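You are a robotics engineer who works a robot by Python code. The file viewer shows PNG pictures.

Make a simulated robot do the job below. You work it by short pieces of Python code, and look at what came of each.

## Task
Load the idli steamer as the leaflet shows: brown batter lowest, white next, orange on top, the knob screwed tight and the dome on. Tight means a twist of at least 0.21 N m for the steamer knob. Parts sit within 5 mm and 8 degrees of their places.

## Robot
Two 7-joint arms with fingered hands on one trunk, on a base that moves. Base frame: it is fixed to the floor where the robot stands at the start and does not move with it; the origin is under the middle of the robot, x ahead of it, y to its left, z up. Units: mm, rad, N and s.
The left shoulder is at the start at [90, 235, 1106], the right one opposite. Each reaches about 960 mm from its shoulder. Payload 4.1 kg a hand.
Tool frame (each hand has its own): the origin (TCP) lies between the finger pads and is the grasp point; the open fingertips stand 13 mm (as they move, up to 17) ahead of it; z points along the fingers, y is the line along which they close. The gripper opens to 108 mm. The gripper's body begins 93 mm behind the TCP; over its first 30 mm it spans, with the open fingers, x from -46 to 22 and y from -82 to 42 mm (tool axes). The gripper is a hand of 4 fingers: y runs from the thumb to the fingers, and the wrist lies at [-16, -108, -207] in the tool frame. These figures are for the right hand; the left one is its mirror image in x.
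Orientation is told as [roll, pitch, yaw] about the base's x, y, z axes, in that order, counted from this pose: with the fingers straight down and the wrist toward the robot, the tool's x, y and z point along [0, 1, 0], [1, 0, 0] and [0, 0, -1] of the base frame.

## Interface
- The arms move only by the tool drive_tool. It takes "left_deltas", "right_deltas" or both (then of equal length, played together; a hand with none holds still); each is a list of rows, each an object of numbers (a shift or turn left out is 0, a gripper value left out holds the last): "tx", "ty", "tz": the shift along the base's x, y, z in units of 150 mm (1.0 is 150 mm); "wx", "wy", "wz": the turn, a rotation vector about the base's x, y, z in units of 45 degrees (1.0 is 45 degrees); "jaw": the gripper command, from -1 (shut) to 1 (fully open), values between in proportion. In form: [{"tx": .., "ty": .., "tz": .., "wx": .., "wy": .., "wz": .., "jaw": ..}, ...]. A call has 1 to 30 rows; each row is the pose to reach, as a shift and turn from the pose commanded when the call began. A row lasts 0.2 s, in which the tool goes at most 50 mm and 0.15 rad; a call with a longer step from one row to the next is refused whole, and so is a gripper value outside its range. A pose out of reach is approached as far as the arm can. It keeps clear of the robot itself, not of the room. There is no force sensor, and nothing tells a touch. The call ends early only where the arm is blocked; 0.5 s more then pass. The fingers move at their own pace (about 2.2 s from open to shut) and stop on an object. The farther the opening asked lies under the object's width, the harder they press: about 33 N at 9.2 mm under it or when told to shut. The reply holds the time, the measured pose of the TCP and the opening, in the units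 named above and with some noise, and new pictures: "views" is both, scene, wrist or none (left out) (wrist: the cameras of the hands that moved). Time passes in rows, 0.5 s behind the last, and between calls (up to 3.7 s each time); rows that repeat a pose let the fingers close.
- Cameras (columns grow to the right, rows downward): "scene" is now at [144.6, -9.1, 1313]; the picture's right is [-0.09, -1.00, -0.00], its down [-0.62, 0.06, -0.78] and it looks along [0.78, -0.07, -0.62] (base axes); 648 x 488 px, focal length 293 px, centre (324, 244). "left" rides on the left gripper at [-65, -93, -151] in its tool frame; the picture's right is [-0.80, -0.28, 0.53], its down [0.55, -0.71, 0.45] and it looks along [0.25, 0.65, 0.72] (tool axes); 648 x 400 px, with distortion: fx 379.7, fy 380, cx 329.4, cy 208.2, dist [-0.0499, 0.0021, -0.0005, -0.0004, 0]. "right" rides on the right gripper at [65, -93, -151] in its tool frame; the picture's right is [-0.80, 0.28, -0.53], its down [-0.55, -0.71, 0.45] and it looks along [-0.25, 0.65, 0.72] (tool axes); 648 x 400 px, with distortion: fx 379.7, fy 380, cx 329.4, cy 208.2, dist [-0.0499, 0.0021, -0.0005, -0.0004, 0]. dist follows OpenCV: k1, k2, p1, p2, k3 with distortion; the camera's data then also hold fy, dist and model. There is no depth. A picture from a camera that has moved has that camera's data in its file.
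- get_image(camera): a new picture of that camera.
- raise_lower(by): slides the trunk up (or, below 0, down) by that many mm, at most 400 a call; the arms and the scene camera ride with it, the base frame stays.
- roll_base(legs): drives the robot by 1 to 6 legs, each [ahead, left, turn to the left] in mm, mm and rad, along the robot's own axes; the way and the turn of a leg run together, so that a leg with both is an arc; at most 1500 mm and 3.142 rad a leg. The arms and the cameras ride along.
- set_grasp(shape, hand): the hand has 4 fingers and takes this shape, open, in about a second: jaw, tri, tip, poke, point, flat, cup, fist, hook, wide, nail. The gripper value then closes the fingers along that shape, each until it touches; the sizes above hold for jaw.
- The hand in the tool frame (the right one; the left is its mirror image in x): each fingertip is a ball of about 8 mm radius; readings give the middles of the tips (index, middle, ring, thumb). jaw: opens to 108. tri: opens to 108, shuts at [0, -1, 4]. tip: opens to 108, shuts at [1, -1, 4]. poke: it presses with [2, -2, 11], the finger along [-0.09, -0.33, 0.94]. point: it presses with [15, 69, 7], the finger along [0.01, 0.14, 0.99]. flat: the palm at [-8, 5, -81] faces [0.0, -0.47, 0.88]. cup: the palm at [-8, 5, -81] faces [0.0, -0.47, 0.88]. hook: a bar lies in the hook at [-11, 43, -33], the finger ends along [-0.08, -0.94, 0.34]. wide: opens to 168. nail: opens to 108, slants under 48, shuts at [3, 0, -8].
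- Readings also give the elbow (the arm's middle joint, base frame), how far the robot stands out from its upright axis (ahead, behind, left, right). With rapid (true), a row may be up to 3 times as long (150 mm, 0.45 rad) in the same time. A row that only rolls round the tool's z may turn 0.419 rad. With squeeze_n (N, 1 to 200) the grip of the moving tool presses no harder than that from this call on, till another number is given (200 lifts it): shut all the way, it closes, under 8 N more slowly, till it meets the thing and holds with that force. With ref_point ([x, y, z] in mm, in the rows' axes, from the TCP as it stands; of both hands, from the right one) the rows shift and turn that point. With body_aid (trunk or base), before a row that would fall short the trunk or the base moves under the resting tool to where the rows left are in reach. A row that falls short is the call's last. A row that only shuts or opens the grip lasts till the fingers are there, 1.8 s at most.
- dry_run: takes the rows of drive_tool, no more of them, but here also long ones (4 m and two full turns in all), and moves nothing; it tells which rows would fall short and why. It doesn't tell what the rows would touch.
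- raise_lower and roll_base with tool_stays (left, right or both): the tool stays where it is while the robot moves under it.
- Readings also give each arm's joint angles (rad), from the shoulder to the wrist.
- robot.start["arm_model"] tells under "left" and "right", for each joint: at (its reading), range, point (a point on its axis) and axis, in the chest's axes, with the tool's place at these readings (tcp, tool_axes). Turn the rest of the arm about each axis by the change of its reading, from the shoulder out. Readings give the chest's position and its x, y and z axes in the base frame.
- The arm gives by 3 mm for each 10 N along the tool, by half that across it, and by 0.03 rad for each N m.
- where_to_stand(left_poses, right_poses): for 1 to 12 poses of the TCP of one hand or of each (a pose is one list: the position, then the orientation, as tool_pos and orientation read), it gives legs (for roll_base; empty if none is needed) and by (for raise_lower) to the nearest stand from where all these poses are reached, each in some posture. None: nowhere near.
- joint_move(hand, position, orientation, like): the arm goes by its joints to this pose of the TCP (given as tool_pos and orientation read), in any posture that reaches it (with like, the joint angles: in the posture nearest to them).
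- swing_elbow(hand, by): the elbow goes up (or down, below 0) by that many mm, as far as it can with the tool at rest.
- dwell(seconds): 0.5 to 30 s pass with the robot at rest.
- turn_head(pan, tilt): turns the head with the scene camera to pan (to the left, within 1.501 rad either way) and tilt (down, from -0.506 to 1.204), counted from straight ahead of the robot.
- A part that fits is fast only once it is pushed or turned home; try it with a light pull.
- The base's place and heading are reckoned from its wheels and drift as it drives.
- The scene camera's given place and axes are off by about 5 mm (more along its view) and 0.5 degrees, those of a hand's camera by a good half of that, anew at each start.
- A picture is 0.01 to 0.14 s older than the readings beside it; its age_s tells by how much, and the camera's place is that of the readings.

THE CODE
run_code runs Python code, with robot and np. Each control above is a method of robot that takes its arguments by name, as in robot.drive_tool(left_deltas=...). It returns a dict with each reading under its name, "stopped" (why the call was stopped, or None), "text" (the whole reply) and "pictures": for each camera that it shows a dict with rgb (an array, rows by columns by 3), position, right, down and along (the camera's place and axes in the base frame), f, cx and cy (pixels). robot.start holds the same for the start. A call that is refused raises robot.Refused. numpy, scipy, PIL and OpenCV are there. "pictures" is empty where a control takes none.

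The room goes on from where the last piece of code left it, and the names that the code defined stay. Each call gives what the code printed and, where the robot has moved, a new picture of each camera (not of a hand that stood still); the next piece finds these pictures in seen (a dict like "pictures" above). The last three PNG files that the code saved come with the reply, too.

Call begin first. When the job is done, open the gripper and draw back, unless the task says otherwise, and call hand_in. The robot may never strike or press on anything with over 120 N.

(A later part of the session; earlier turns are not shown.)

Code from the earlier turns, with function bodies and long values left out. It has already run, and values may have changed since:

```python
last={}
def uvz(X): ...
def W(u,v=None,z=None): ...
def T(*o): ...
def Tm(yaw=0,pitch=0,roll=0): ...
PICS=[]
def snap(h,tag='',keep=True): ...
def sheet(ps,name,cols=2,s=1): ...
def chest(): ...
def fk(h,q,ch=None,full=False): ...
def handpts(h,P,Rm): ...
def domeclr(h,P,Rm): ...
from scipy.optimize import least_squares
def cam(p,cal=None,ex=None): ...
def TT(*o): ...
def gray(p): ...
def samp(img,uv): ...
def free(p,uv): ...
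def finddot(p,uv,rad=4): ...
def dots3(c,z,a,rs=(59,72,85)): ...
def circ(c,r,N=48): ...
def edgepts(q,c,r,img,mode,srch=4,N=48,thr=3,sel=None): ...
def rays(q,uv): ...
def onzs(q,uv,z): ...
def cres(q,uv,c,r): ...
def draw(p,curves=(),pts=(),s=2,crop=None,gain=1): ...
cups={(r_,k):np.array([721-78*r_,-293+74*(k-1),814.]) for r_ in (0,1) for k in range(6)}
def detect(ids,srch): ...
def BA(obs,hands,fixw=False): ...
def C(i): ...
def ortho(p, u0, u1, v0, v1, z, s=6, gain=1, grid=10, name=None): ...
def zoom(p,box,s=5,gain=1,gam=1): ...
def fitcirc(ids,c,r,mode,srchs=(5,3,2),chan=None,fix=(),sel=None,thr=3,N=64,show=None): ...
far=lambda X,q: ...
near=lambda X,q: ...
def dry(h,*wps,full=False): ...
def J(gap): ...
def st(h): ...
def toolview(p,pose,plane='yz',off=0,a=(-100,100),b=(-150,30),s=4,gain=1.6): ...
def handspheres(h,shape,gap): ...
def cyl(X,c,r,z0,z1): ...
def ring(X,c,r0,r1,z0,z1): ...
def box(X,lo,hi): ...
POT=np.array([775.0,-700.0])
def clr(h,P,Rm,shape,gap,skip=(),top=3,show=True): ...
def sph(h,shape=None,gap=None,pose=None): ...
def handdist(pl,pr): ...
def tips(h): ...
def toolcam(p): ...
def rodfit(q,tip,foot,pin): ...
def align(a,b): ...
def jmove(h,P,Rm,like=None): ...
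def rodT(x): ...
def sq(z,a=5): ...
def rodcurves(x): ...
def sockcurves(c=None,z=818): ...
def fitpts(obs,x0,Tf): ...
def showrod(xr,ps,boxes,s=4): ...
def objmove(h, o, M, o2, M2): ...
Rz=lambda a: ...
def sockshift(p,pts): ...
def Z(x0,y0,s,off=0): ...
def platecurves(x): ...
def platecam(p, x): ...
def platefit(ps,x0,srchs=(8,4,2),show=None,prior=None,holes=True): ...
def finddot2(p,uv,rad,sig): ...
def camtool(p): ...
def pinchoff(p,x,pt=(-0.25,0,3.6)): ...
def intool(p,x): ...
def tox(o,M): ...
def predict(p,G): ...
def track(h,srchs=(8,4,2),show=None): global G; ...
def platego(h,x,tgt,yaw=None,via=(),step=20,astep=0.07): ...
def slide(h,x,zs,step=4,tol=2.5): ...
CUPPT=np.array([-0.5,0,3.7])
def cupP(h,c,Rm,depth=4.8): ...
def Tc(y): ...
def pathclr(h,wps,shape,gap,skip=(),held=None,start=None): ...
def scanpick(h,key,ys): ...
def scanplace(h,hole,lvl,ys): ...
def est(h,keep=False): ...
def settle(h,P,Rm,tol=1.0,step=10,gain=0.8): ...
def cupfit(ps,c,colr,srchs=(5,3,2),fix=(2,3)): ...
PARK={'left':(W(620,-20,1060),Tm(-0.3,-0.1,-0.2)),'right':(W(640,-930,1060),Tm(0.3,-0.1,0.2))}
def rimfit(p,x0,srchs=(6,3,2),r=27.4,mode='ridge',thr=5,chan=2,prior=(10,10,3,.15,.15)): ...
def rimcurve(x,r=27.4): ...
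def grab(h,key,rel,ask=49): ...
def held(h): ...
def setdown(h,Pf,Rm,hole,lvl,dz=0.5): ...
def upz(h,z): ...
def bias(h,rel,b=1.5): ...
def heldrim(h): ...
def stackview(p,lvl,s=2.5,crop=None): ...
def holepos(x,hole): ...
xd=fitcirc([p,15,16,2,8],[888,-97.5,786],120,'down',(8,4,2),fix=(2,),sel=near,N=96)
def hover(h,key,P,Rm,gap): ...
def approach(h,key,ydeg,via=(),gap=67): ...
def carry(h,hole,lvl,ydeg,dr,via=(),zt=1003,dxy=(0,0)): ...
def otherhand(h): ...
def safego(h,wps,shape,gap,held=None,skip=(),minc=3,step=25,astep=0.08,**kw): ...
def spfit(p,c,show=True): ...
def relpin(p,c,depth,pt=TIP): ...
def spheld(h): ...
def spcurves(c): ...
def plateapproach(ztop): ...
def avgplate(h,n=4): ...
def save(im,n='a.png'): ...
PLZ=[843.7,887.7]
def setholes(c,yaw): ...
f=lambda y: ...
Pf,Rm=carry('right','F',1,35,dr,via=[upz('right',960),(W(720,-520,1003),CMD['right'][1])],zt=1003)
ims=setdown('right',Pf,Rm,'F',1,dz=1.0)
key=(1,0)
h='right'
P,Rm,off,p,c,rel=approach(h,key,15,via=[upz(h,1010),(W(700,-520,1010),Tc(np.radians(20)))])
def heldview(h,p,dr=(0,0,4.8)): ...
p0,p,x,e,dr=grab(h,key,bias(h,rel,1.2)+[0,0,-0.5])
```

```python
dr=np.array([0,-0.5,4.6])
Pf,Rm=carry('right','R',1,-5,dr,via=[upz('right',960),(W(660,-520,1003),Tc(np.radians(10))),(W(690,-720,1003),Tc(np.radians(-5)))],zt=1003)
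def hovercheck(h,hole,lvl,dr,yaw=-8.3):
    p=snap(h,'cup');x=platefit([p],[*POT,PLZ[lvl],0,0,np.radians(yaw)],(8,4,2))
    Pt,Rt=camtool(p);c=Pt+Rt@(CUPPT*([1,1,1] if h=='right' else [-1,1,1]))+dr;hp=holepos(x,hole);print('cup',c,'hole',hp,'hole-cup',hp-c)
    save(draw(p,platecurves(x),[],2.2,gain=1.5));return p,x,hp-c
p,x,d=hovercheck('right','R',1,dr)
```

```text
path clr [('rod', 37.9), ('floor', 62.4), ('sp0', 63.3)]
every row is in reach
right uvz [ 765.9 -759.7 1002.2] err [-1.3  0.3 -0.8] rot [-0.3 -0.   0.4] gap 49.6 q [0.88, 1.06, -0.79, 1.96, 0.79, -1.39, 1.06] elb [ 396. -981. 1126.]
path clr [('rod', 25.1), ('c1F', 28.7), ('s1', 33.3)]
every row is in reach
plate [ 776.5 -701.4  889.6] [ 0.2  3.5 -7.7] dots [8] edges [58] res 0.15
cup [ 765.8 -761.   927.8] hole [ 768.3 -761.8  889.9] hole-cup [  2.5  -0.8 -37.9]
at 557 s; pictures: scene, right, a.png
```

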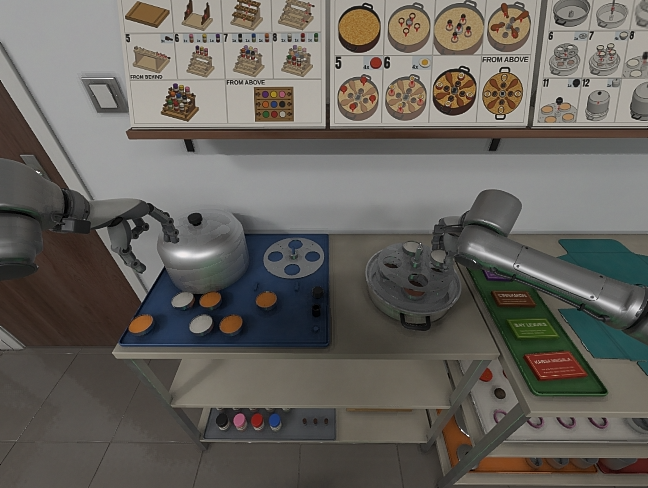

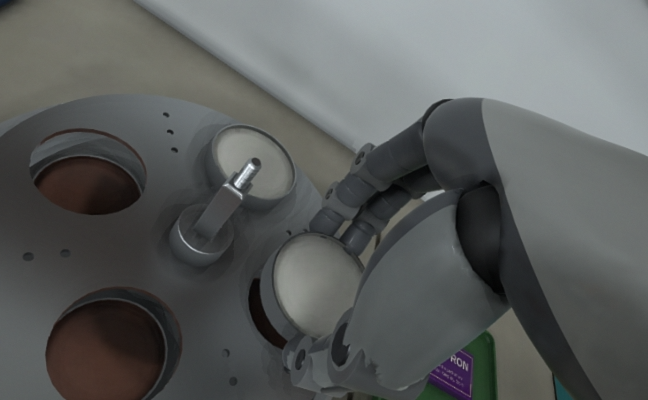

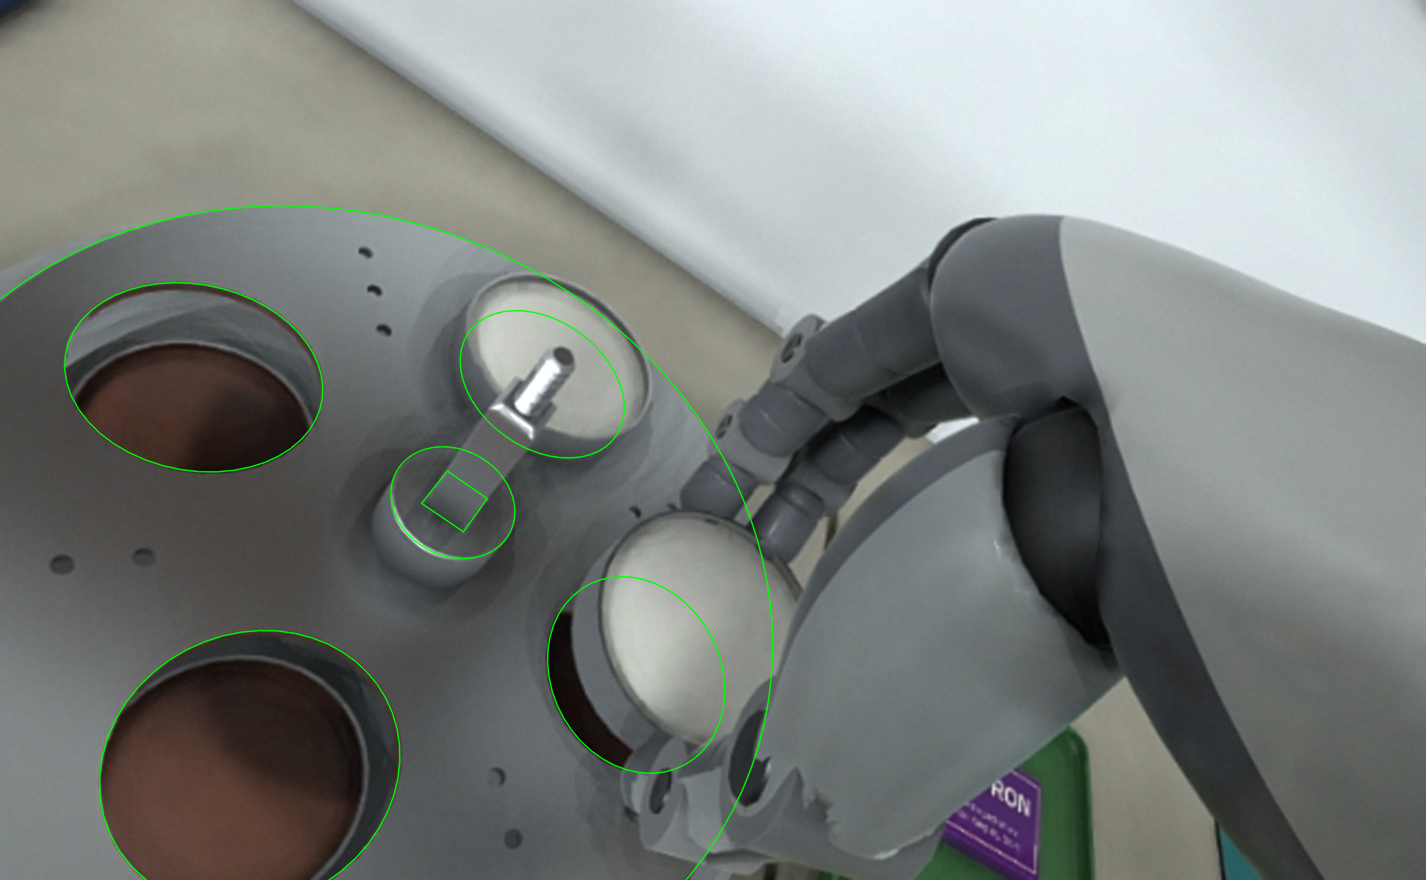

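```python
Pf=Pf+W(d[0]*0.9,d[1]*0.9,0)
ims=setdown('right',Pf,Rm,'R',1,dz=1.0);sheet(ims,'a.png',3)
p=PICS[-1];x=platefit([p],x,(8,4,2))
```

```text
err [ 1.6  1.6 -0.6]
plate [ 776.4 -700.2  889.3] [ 3.4  3.5 -7.9] dots [8] edges [47] res 0.11
at 564 s; pictures: scene, right, a.png
```

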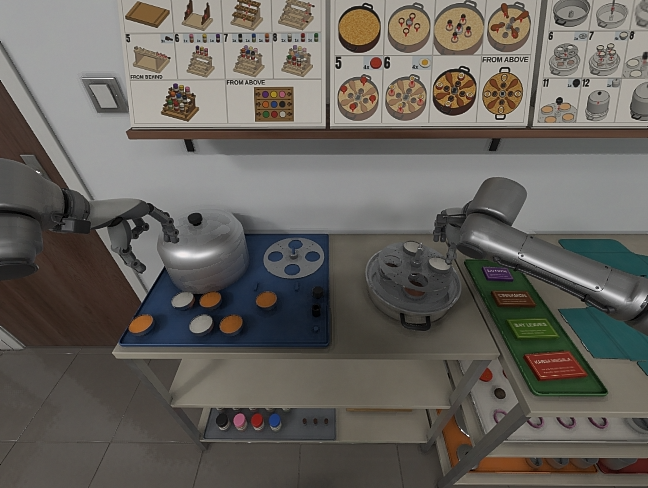

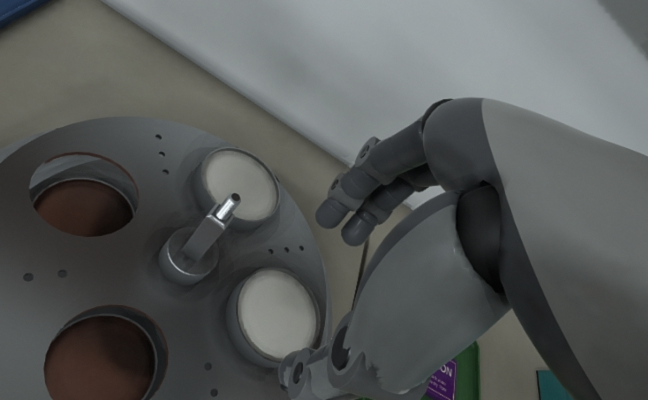

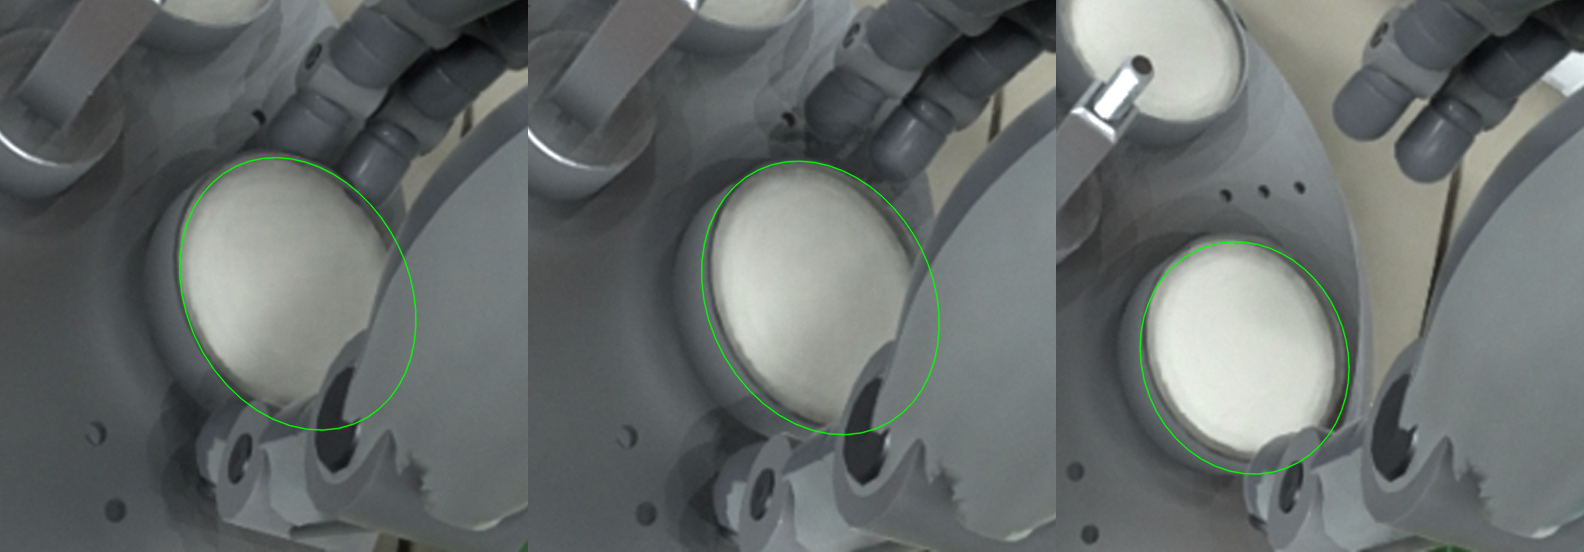

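```python
xpl=x.copy()
safego('right',[upz('right',1010),PARK['right']],'tri',66);st('right')
key=(1,3);h='left';scanpick(h,key,range(-55,-34,5))
P,Rm,off,p,c,rel=approach(h,key,-45,via=[])
print(c);save(draw(p,[circ(c[:3],27.4)],[],2.4,(178,120,498,400),gain=1.3))
```

```text
path clr [('c1R', 47.1), ('rod', 50.8), ('c1F', 51.4)]
every row is in reach
right uvz [ 641.7 -928.8 1058. ] err [ 1.7  1.2 -2. ] rot [-0.3 -0.1  0.2] gap 66.1 q [0.32, 1.73, -0.33, 1.98, 1.82, -0.72, 0.14] elb [  192. -1072.  1277.]
-55 [('cup12', 3.0178141027686767)] -50 [('cup12', 6.129209138640597)] -45 [('cup12', 9.531742608177346)] -40 [('cup03', 6.636498987357642)] -35 [('cup03', 3.2865150194842236)] 
path clr [('dome', 92.6), ('cup13', 137.7), ('cup12', 138.3)]
every row is in reach
left uvz [ 647.2 -144.9  961.7] err [ 2.4  1.6 -1.9] rot [ 0.3 -0.3 -0.4] gap 68.0 q [1.71, 1.52, -2.12, 2.18, 1.3, -0.3, 0.33] elb [ 325.  106. 1346.]
path clr [('cup13', 25.0), ('cup12', 27.2), ('cup03', 28.3)]
every row is in reach
[ 646.8 -144.5  814.7   27.4] n [9] med res 0.21
cup from pinch [  0.5   1.5 -35.6] cmd offset [-0.8 -0.3  1.8]
[ 646.8 -144.5  814.7   27.4]
at 573 s; pictures: scene, right, left, a.png
```

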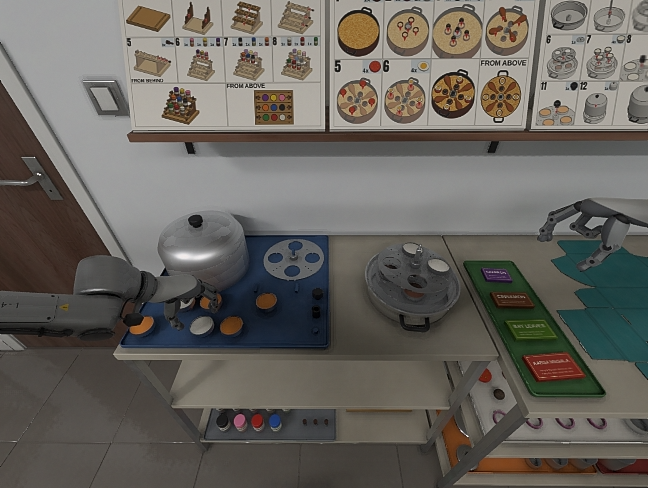

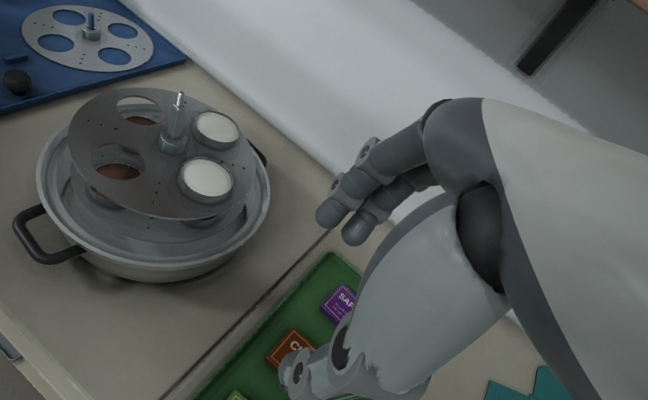

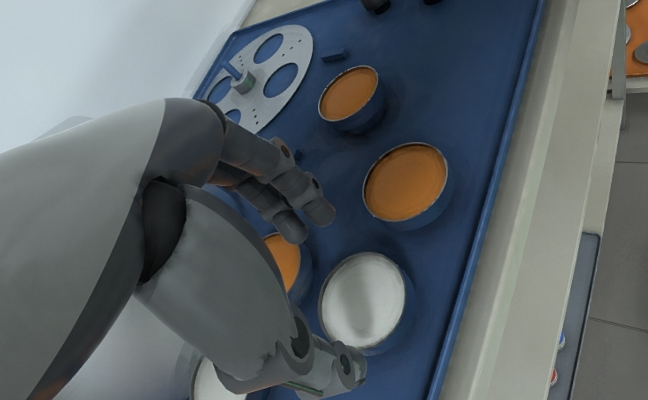

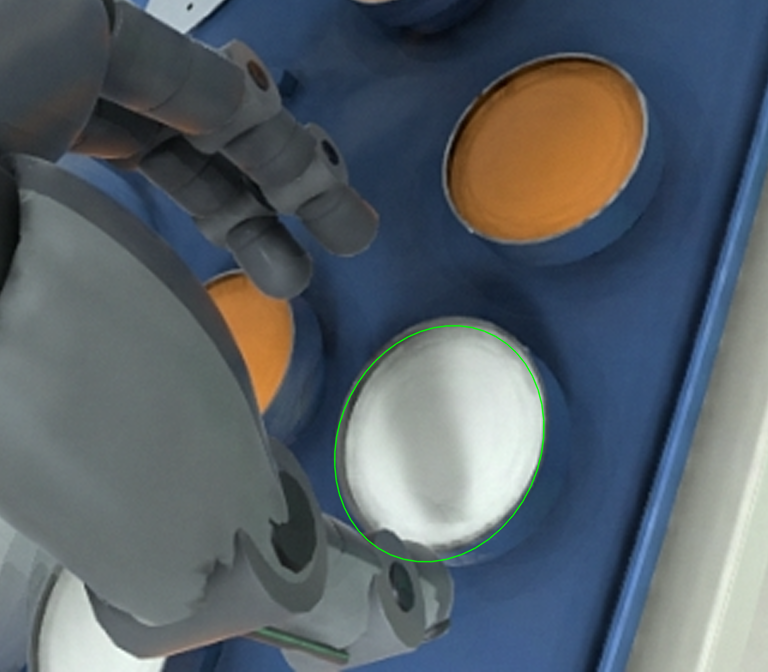

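```python
def chroma(p):
    a=p['rgb'].astype(np.float32);ch=(a[...,0]-a[...,2])/(a[...,0]+a[...,2]+20)*200+128
    q=dict(p);q['rgb']=np.repeat(np.clip(ch,0,255)[...,None],3,2).astype(np.uint8);return q
c2=fitcirc([chroma(p)],c[:3],28,'down',(6,4,2),chan=0,fix=(2,3),thr=3,N=48)
sheet([draw(p,[circ(c2[:3],28)],[],4,(280,220,440,380),gain=1.3),draw(chroma(p),[circ(c2[:3],28)],[],4,(280,220,440,380))],'a.png')
```

```text
[ 647.  -146.5  814.7   28. ] n [25] med res 0.13
at 573 s; pictures: a.png
```

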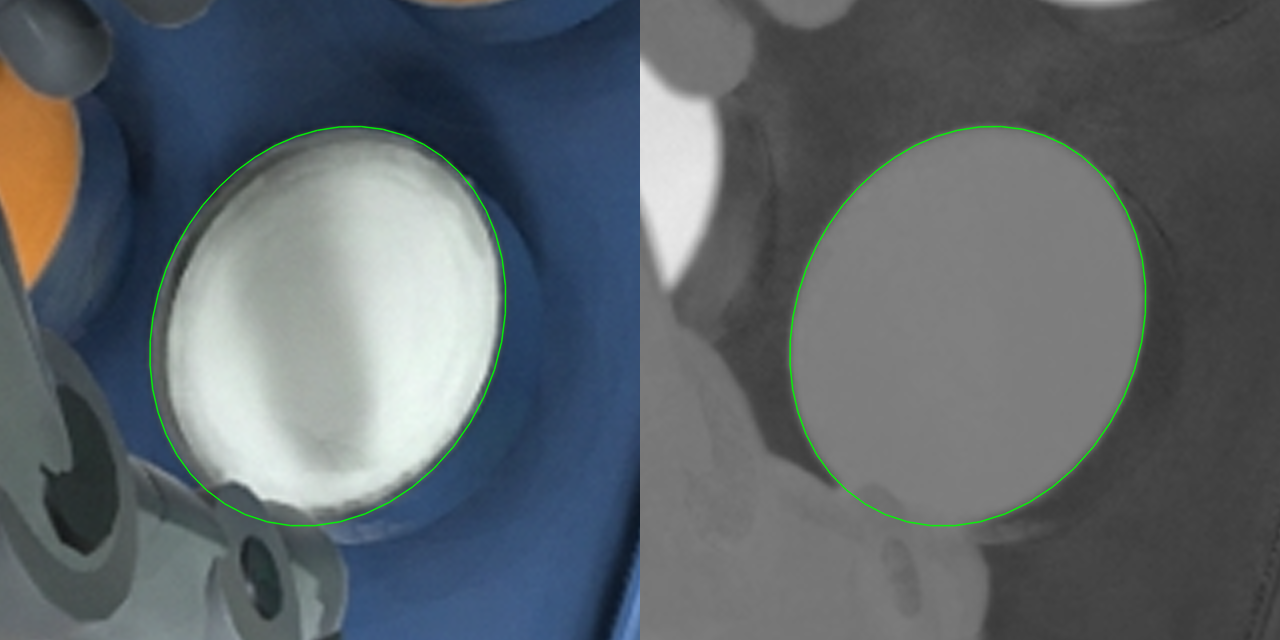

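```python
_cupfit=cupfit
def cupfit(ps,c,colr,srchs=(5,3,2),fix=(2,3)):
    if colr=='w': return fitcirc([chroma(p) for p in ps],c,28,'down',(6,4,2),chan=0,fix=fix,thr=3,N=48)
    return _cupfit(ps,c,colr,srchs,fix)
rel=rel+(c2[:3]-c[:3]);print(rel)
p0,p,x,e,dr=grab(h,key,bias(h,rel,1.2)+[0,0,-0.3]);print(x,dr)
sheet(heldview(h,p),'a.png')
```

```text
[  0.7  -0.4 -35.6]
gap 48.2 [[-8.5, 30.7, 4.1], [8.7, 32.0, 3.3], [27.2, -7.1, -66.5], [3.5, -34.2, 3.0]]
rim [ 649.3 -147.2  868.9] tilt [-2.4 -9.6] n 14 res 0.04
   rim from pinch [ 2.8 -0.2  5. ] gap 49.6
[ 649.3 -147.2  868.9   -0.    -0.2] [ 2.8 -0.2  5. ]
at 578 s; pictures: scene, left, a.png
```

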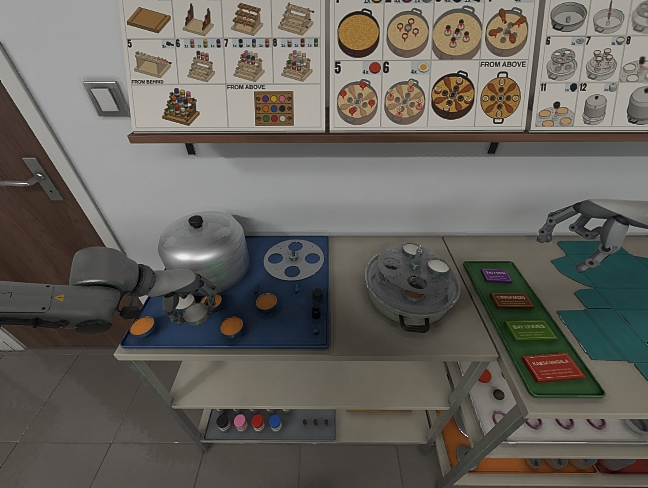

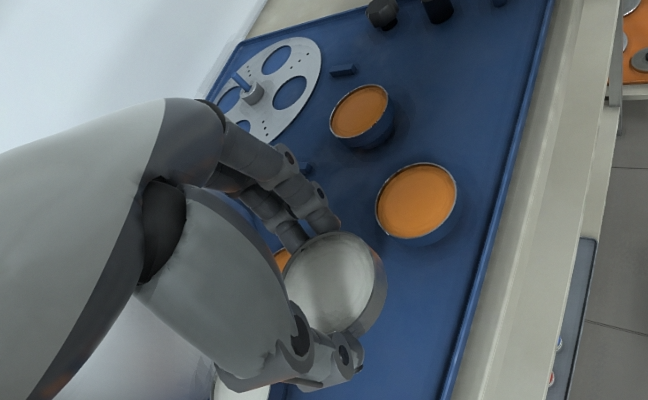

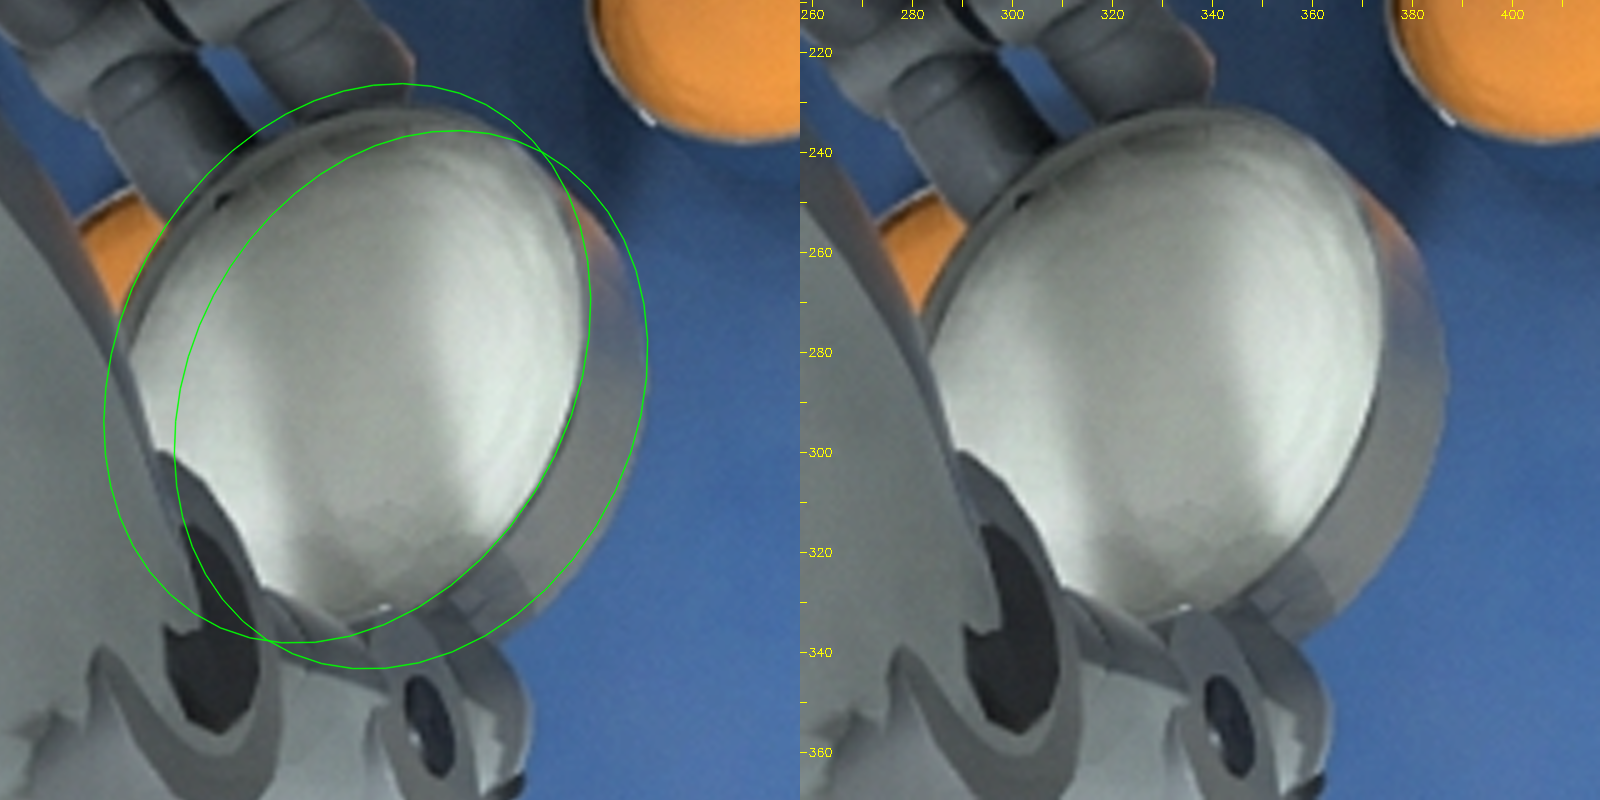

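```python
def handfit(h,p,rimpts,bandpts):
    Pt,Rt=camtool(p);pin=Pt+Rt@(CUPPT*([1,1,1] if h=='right' else [-1,1,1]))
    x0=np.array([*(pin+[0,0,4.8]),0,0]);rimpts=np.array(rimpts,float);bandpts=np.array(bandpts,float)
    f=lambda y:np.r_[cres(platecam(p,[*y,0]),rimpts,np.zeros(3),28),cres(platecam(p,[*y,0]),bandpts,np.array([0,0,-12.]),28),0.1*(y-x0)/[3,3,1.5,.03,.03]]
    s=least_squares(f,x0,x_scale=[1,1,1,.02,.02]);print(s.x[:3]-pin,np.degrees(s.x[3:]),np.round(s.fun,2));return s.x[:3]-pin
dr=handfit(h,p,[(282,272),(290,254),(302,242),(316,234),(333,231),(348,232.5),(360,239),(369,249),(374.5,265),(374.5,282),(369,302),(358,320),(346,330)],[(381,258),(386.5,275),(387,290),(382,308),(372,325),(360,336)])
print(last['left_fingertips'])
```

```text
[-0.7  1.9  5.6] [ 0.8 -1. ] [-0.6  0.8  0.5  0.  -0.8 -0.6 -0.4 -0.1 -0.  -0.2 -0.1 -0.1 -0.6  0.6  0.4  0.5  0.3  0.1 -0.2 -0.   0.1  0.1  0.1 -0.1]
[[-10.3, 32.3, 5.4], [8.8, 32.8, 3.8], [26.9, -7.4, -64.0], [3.0, -35.8, 3.2]]
at 578 s; pictures: none, as the robot has not moved
```

```python
Pf,Rm=carry('left','N',1,-105,dr,via=[upz('left',965),(W(640,-400,975),Tc(np.radians(-75))),(W(660,-600,975),Tc(np.radians(-105)))],zt=970)
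def hovercheck(h,hole,lvl,dr,x0):
    p=snap(h,'cup');x=platefit([p],x0,(8,4,2))
    Pt,Rt=camtool(p);c=Pt+Rt@(CUPPT*([1,1,1] if h=='right' else [-1,1,1]))+dr;hp=holepos(x,hole);print('cup',c,'hole',hp,'hole-cup',hp-c)
    save(draw(p,platecurves(x),[],2.2,gain=1.3));return p,x,hp-c
drn=uvz(Rm@(Tc(np.radians(-45)).T@W(dr)))
p,x,d=hovercheck('left','N',1,drn,xpl)
```

```text
path clr [('rod', 31.0), ('shelf', 33.2), ('cup12', 46.3)]
every row is in reach
left uvz [ 714.6 -694.7  967.9] err [ 1.3 -1.3 -2.1] rot [-0.2  0.  -0.1] gap 50.1 q [1.64, 0.13, -1.38, 0.95, 2.14, -1.0, -0.87] elb [ 535. -332. 1234.]
path clr [('rod', 24.5), ('c1R', 32.9), ('s1', 34.5)]
every row is in reach
plate [ 774.7 -698.   897.2] [-9.5  9.9 -8. ] dots [0] edges [11] res 0.07
cup [ 716.6 -692.2  926.4] hole [ 715.1 -688.8  906.1] hole-cup [ -1.5   3.4 -20.3]
at 590 s; pictures: scene, left, a.png
```

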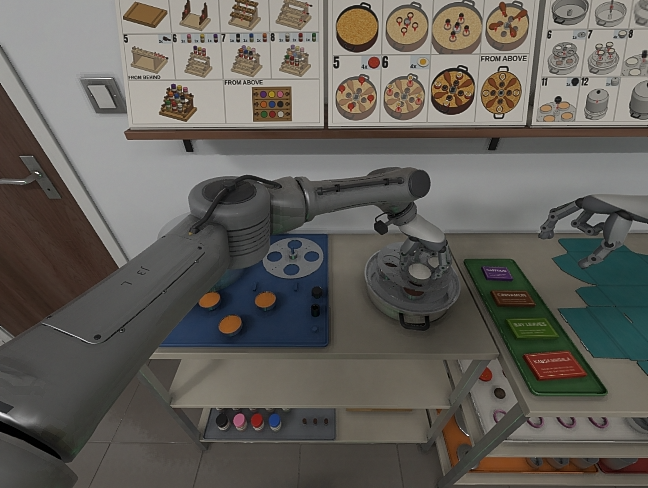

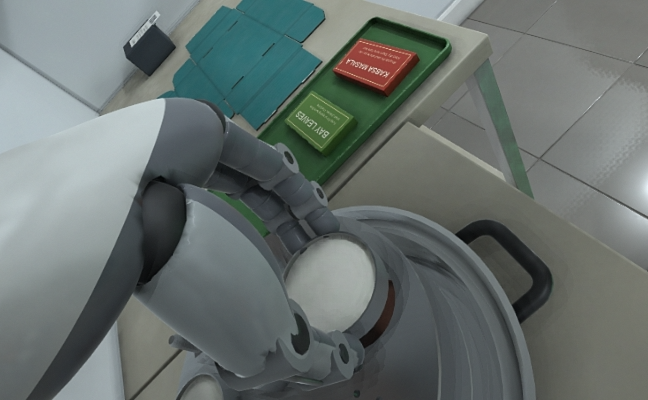

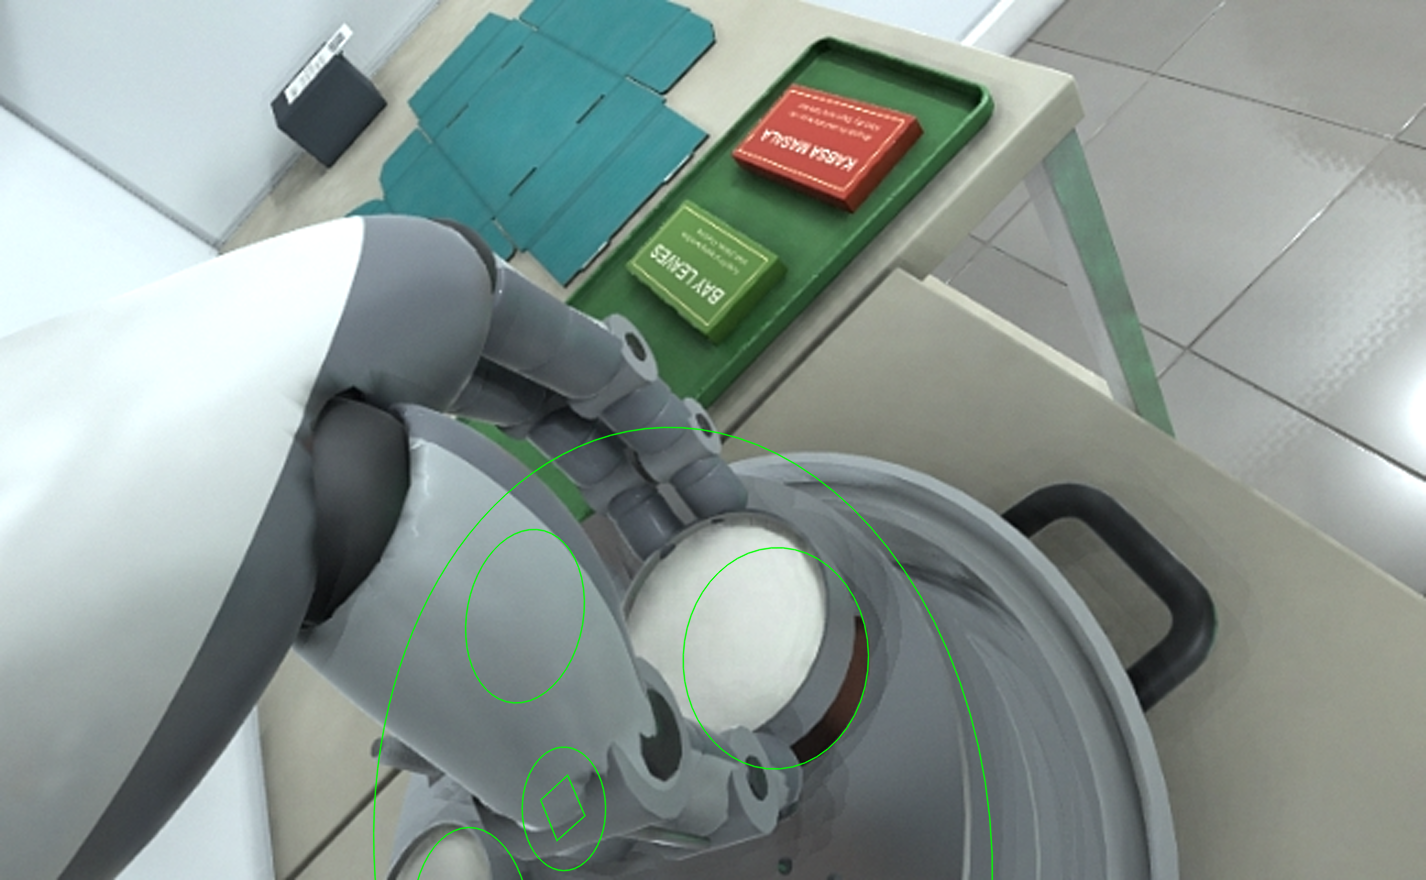

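```python
pr=snap('right','side');xr=platefit([pr],xpl,(5,3,2));print(holepos(xpl,'N'),holepos(xr,'N'))
Pt,Rt=camtool(p);cc=Pt+Rt@(CUPPT*[-1,1,1])+drn;print(cc, uvz(Pf+Rm@(CUPPT*[-1,1,1]))+drn)
sheet([draw(p,platecurves(xpl),[],3,(250,180,550,400),gain=1.4),draw(pr,platecurves(xr)+[circ(cc,28)],[],3,(0,40,300,260),gain=1.4)],'a.png')
```

```text
plate [ 764.7 -708.2  902.7] [ 3.   5.  -6.9] dots [10] edges [58] res 0.47
[ 716.1 -692.   893.4] [ 704.4 -701.   908.3]
[ 716.6 -692.2  926.4] [ 713.6 -692.6  900.1]
at 590 s; pictures: a.png
```

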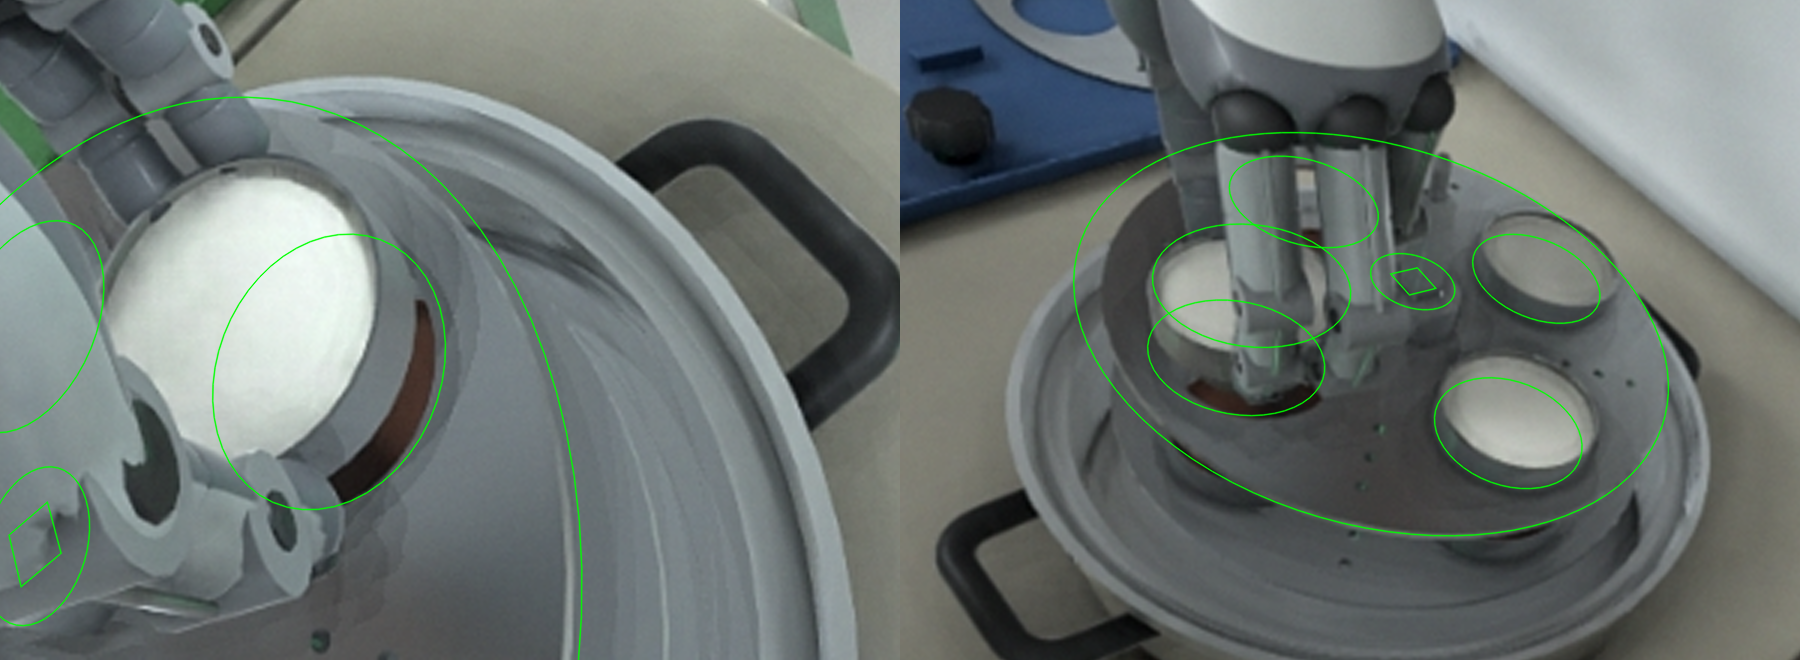

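```python
Pf=Pf+W(1.0,0.2,0)
ims=setdown('left',Pf,Rm,'N',1,dz=2.0)
pr=snap('right','side');sheet(ims+[zoom(pr,(20,50,290,290),2,1.4)],'a.png',2)
```

```text
err [ 0.8 -0.1 -1.2]
at 596 s; pictures: scene, left, a.png
```

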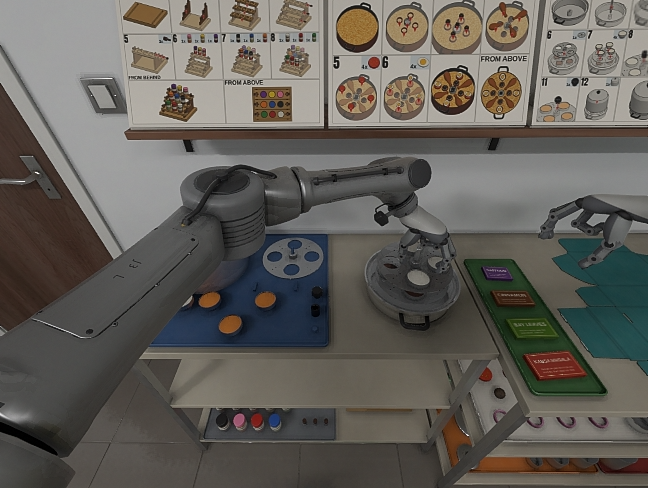

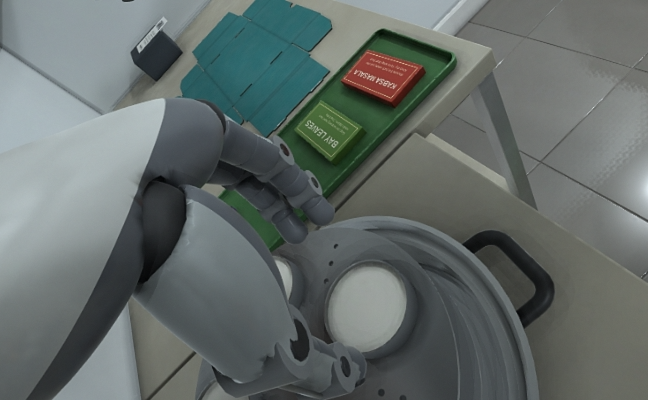

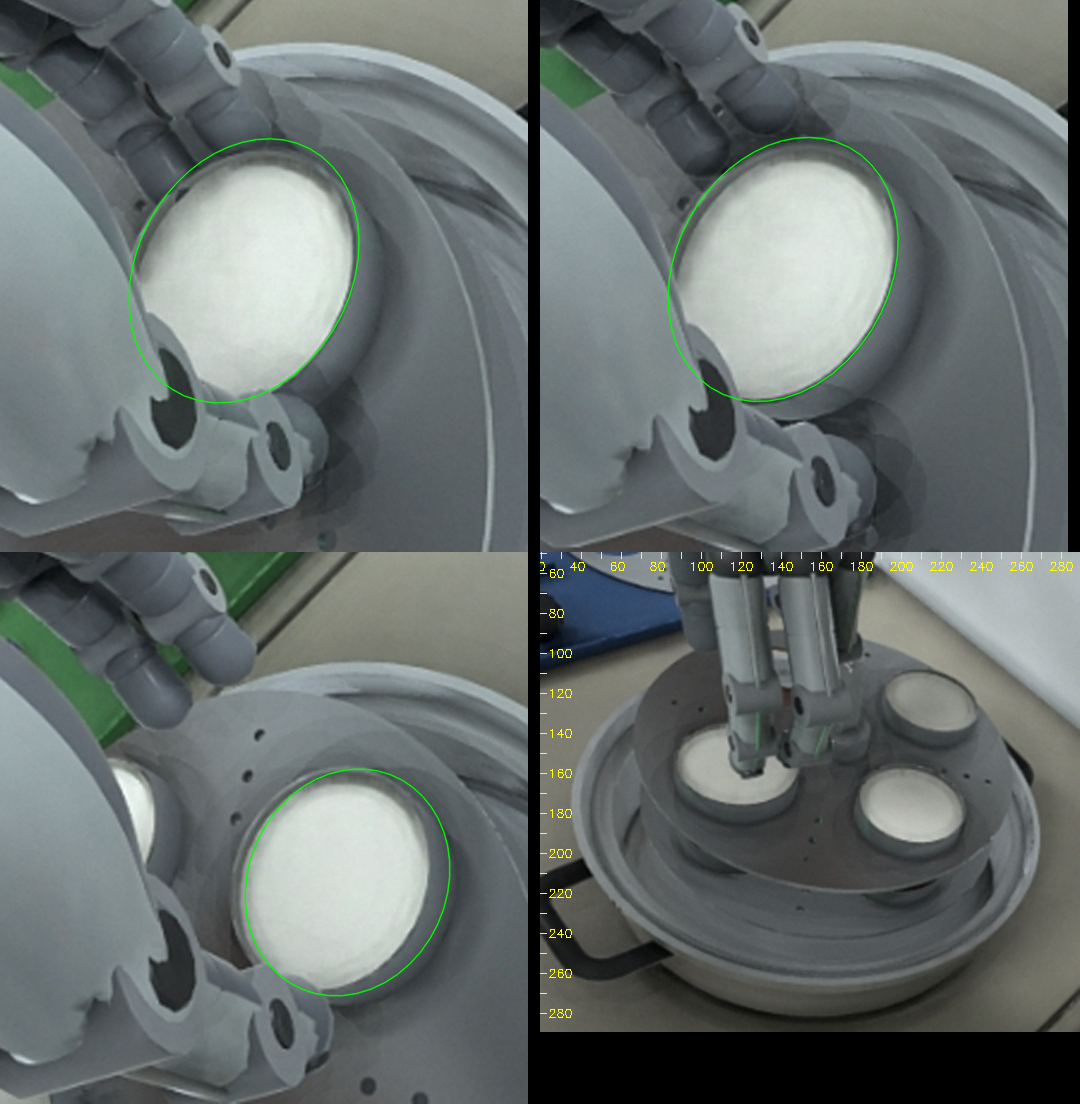

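```python
key=(0,4);h='left'
safego(h,[upz(h,975),(W(660,-600,985),Tc(np.radians(-105))),(W(620,-350,1010),Tc(np.radians(-50))),(W(620,-150,1030),Tc(0))],'tri',66);st(h)
scanpick(h,key,range(40,101,5));scanpick(h,key,range(-130,-70,10))
for y in (55,65,75):
    Rm=Tc(np.radians(y));P=cupP(h,cups[key],Rm);print(y,pathclr(h,[(P,Rm)],'tri',67,skip=('cup04','floor'),start=(P+[0,0,170],Rm)));dry(h,(P+[0,0,170],Rm),(P,Rm))
```

```text
path clr [('shelf', 32.4), ('rod', 40.7), ('c1N', 46.7)]
every row is in reach
left uvz [ 622.7 -148.6 1028.8] err [ 2.7  1.4 -1.2] rot [ 0.1  0.3 -0.3] gap 65.6 q [1.65, 1.6, -1.88, 2.45, 0.78, -0.96, 1.51] elb [ 299.  118. 1335.]
40 [('dome', -3.6696509080159956)] 45 [('dome', -0.05965501699184017)] 50 [('dome', 3.817358817594723)] 55 [('dome', 7.910590672202389)] 60 [('cup03', 11.227584302636691)] 65 [('cup03', 7.907391832076703)] 70 [('cup03', 4.84568466912101)] 75 [('cup03', 2.1322183585297214)] 80 [('cup03', -0.12967412585720872)] 85 [('cup03', -1.832866682387226)] 90 [('cup03', -2.887925604546478)] 95 [('cup03', -3.2459300610533717)] 100 [('cup03', -2.895076309447292)] 
-130 [('dome', -17.074834755401326)] -120 [('dome', -12.610176435436685)] -110 [('dome', -6.575299709153299)] -100 [('cup03', -5.871909079406116)] -90 [('dome', -4.780574162291529)] -80 [('dome', -8.14690710435032)] 
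55 [('dome', 7.8), ('cup03', 14.6), ('cup15', 56.2)]
every row is in reach
65 [('cup03', 7.7), ('dome', 14.8), ('cup15', 53.3)]
every row is in reach
75 [('cup03', 1.8), ('dome', 13.2), ('cup15', 49.1)]
every row is in reach
at 603 s; pictures: scene, left
```

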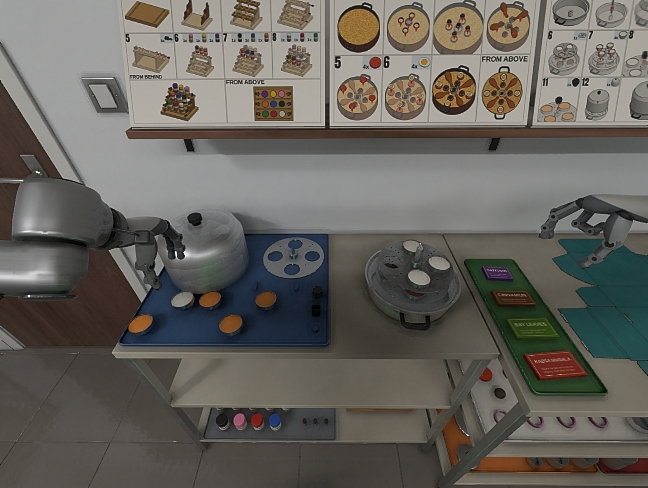

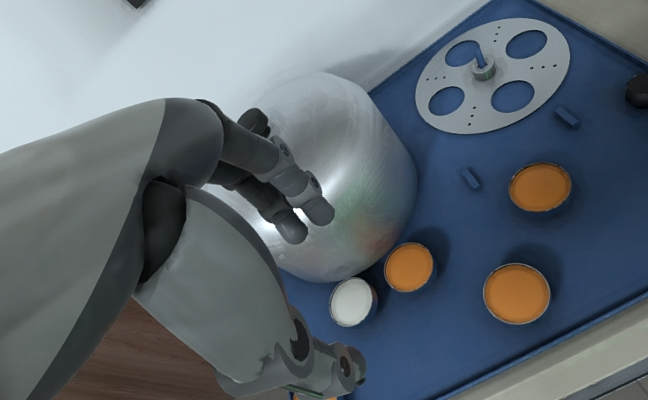

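```python
P,Rm,off,p,c,rel=approach(h,key,60,via=[(W(680,-90,1030),Tc(np.radians(60)))]);st(h)
print(c);sheet([draw(p,[circ(c[:3],28),circ([*xd[:2],790],xd[3],96)],[],1.5,gain=1.3),zoom(snap('scene'),(100,180,300,360),3.3,1.4)],'a.png')
```

```text
path clr [('dome', 26.0), ('shelf', 118.3), ('cup04', 137.7)]
every row is in reach
left uvz [727.1 -70.6 960.1] err [ 2.7  1.  -3.5] rot [-0.   0.3 -0. ] gap 65.4 q [1.59, 1.23, -1.9, 1.99, 1.03, -1.41, 2.28] elb [ 422.   50. 1311.]
path clr [('dome', 11.9), ('cup04', 25.0), ('cup03', 28.2)]
every row is in reach
[723.2 -72.6 814.7  28. ] n [20] med res 0.05
cup from pinch [ -1.4  -0.2 -36. ] cmd offset [-0.8 -0.6  1.4]
left uvz [724.9 -72.1 848.9] err [ 1.3  0.1 -1. ] rot [ 0.1  0.1 -0.1] gap 65.4 q [1.4, 1.11, -1.95, 1.87, 0.86, -1.3, 2.4] elb [ 446.   41. 1246.]
[723.2 -72.6 814.7  28. ]
at 611 s; pictures: scene, left, a.png
```

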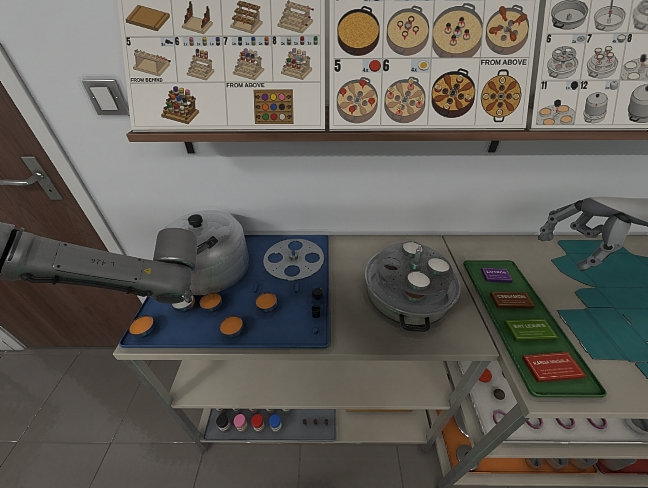

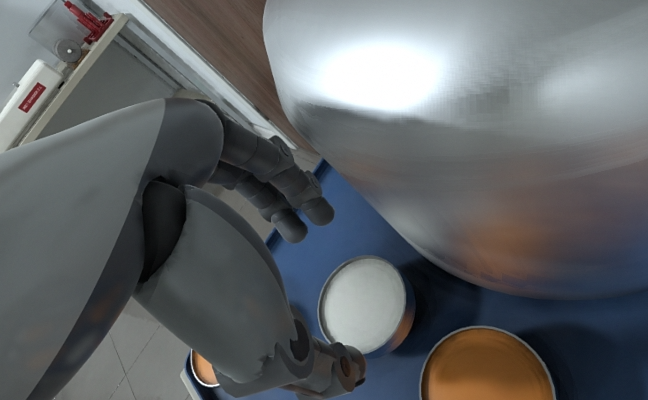

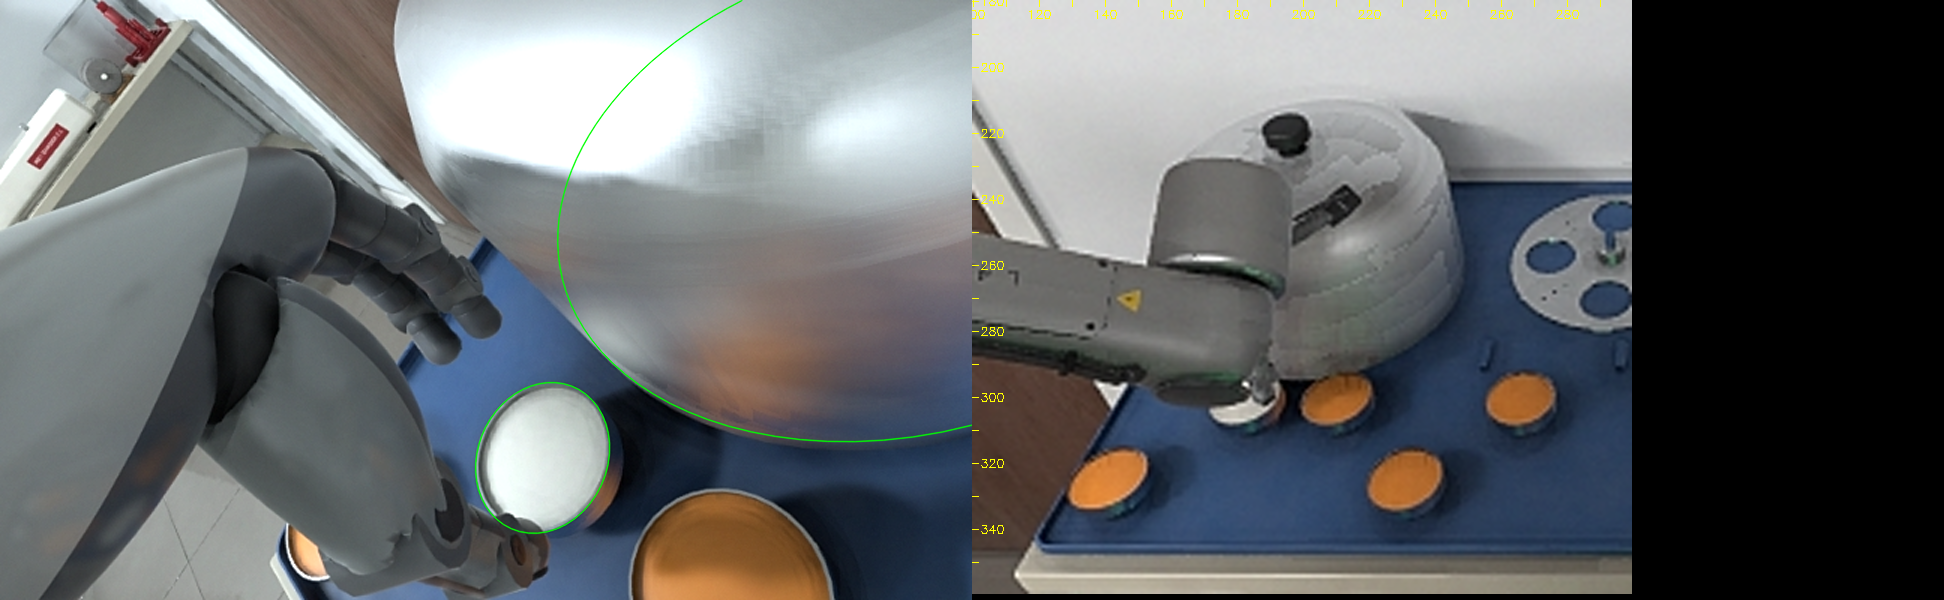

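```python
p0,p,x,e,dr=grab(h,key,bias(h,rel,1.2)+[0,0,-0.3]);print(x,dr)
sheet(heldview(h,p),'a.png')
```

```text
gap 49.2 [[-10.3, 31.9, 3.9], [9.0, 32.9, 4.0], [27.1, -7.1, -64.3], [3.3, -33.2, 3.5]]
rim [722.2 -69.7 866.6] tilt [ 6.9 -3.3] n 15 res 0.10
   rim from pinch [-1.   3.6  5.2] gap 49.1
[722.2 -69.7 866.6   0.1  -0.1] [-1.   3.6  5.2]
at 616 s; pictures: scene, left, a.png
```

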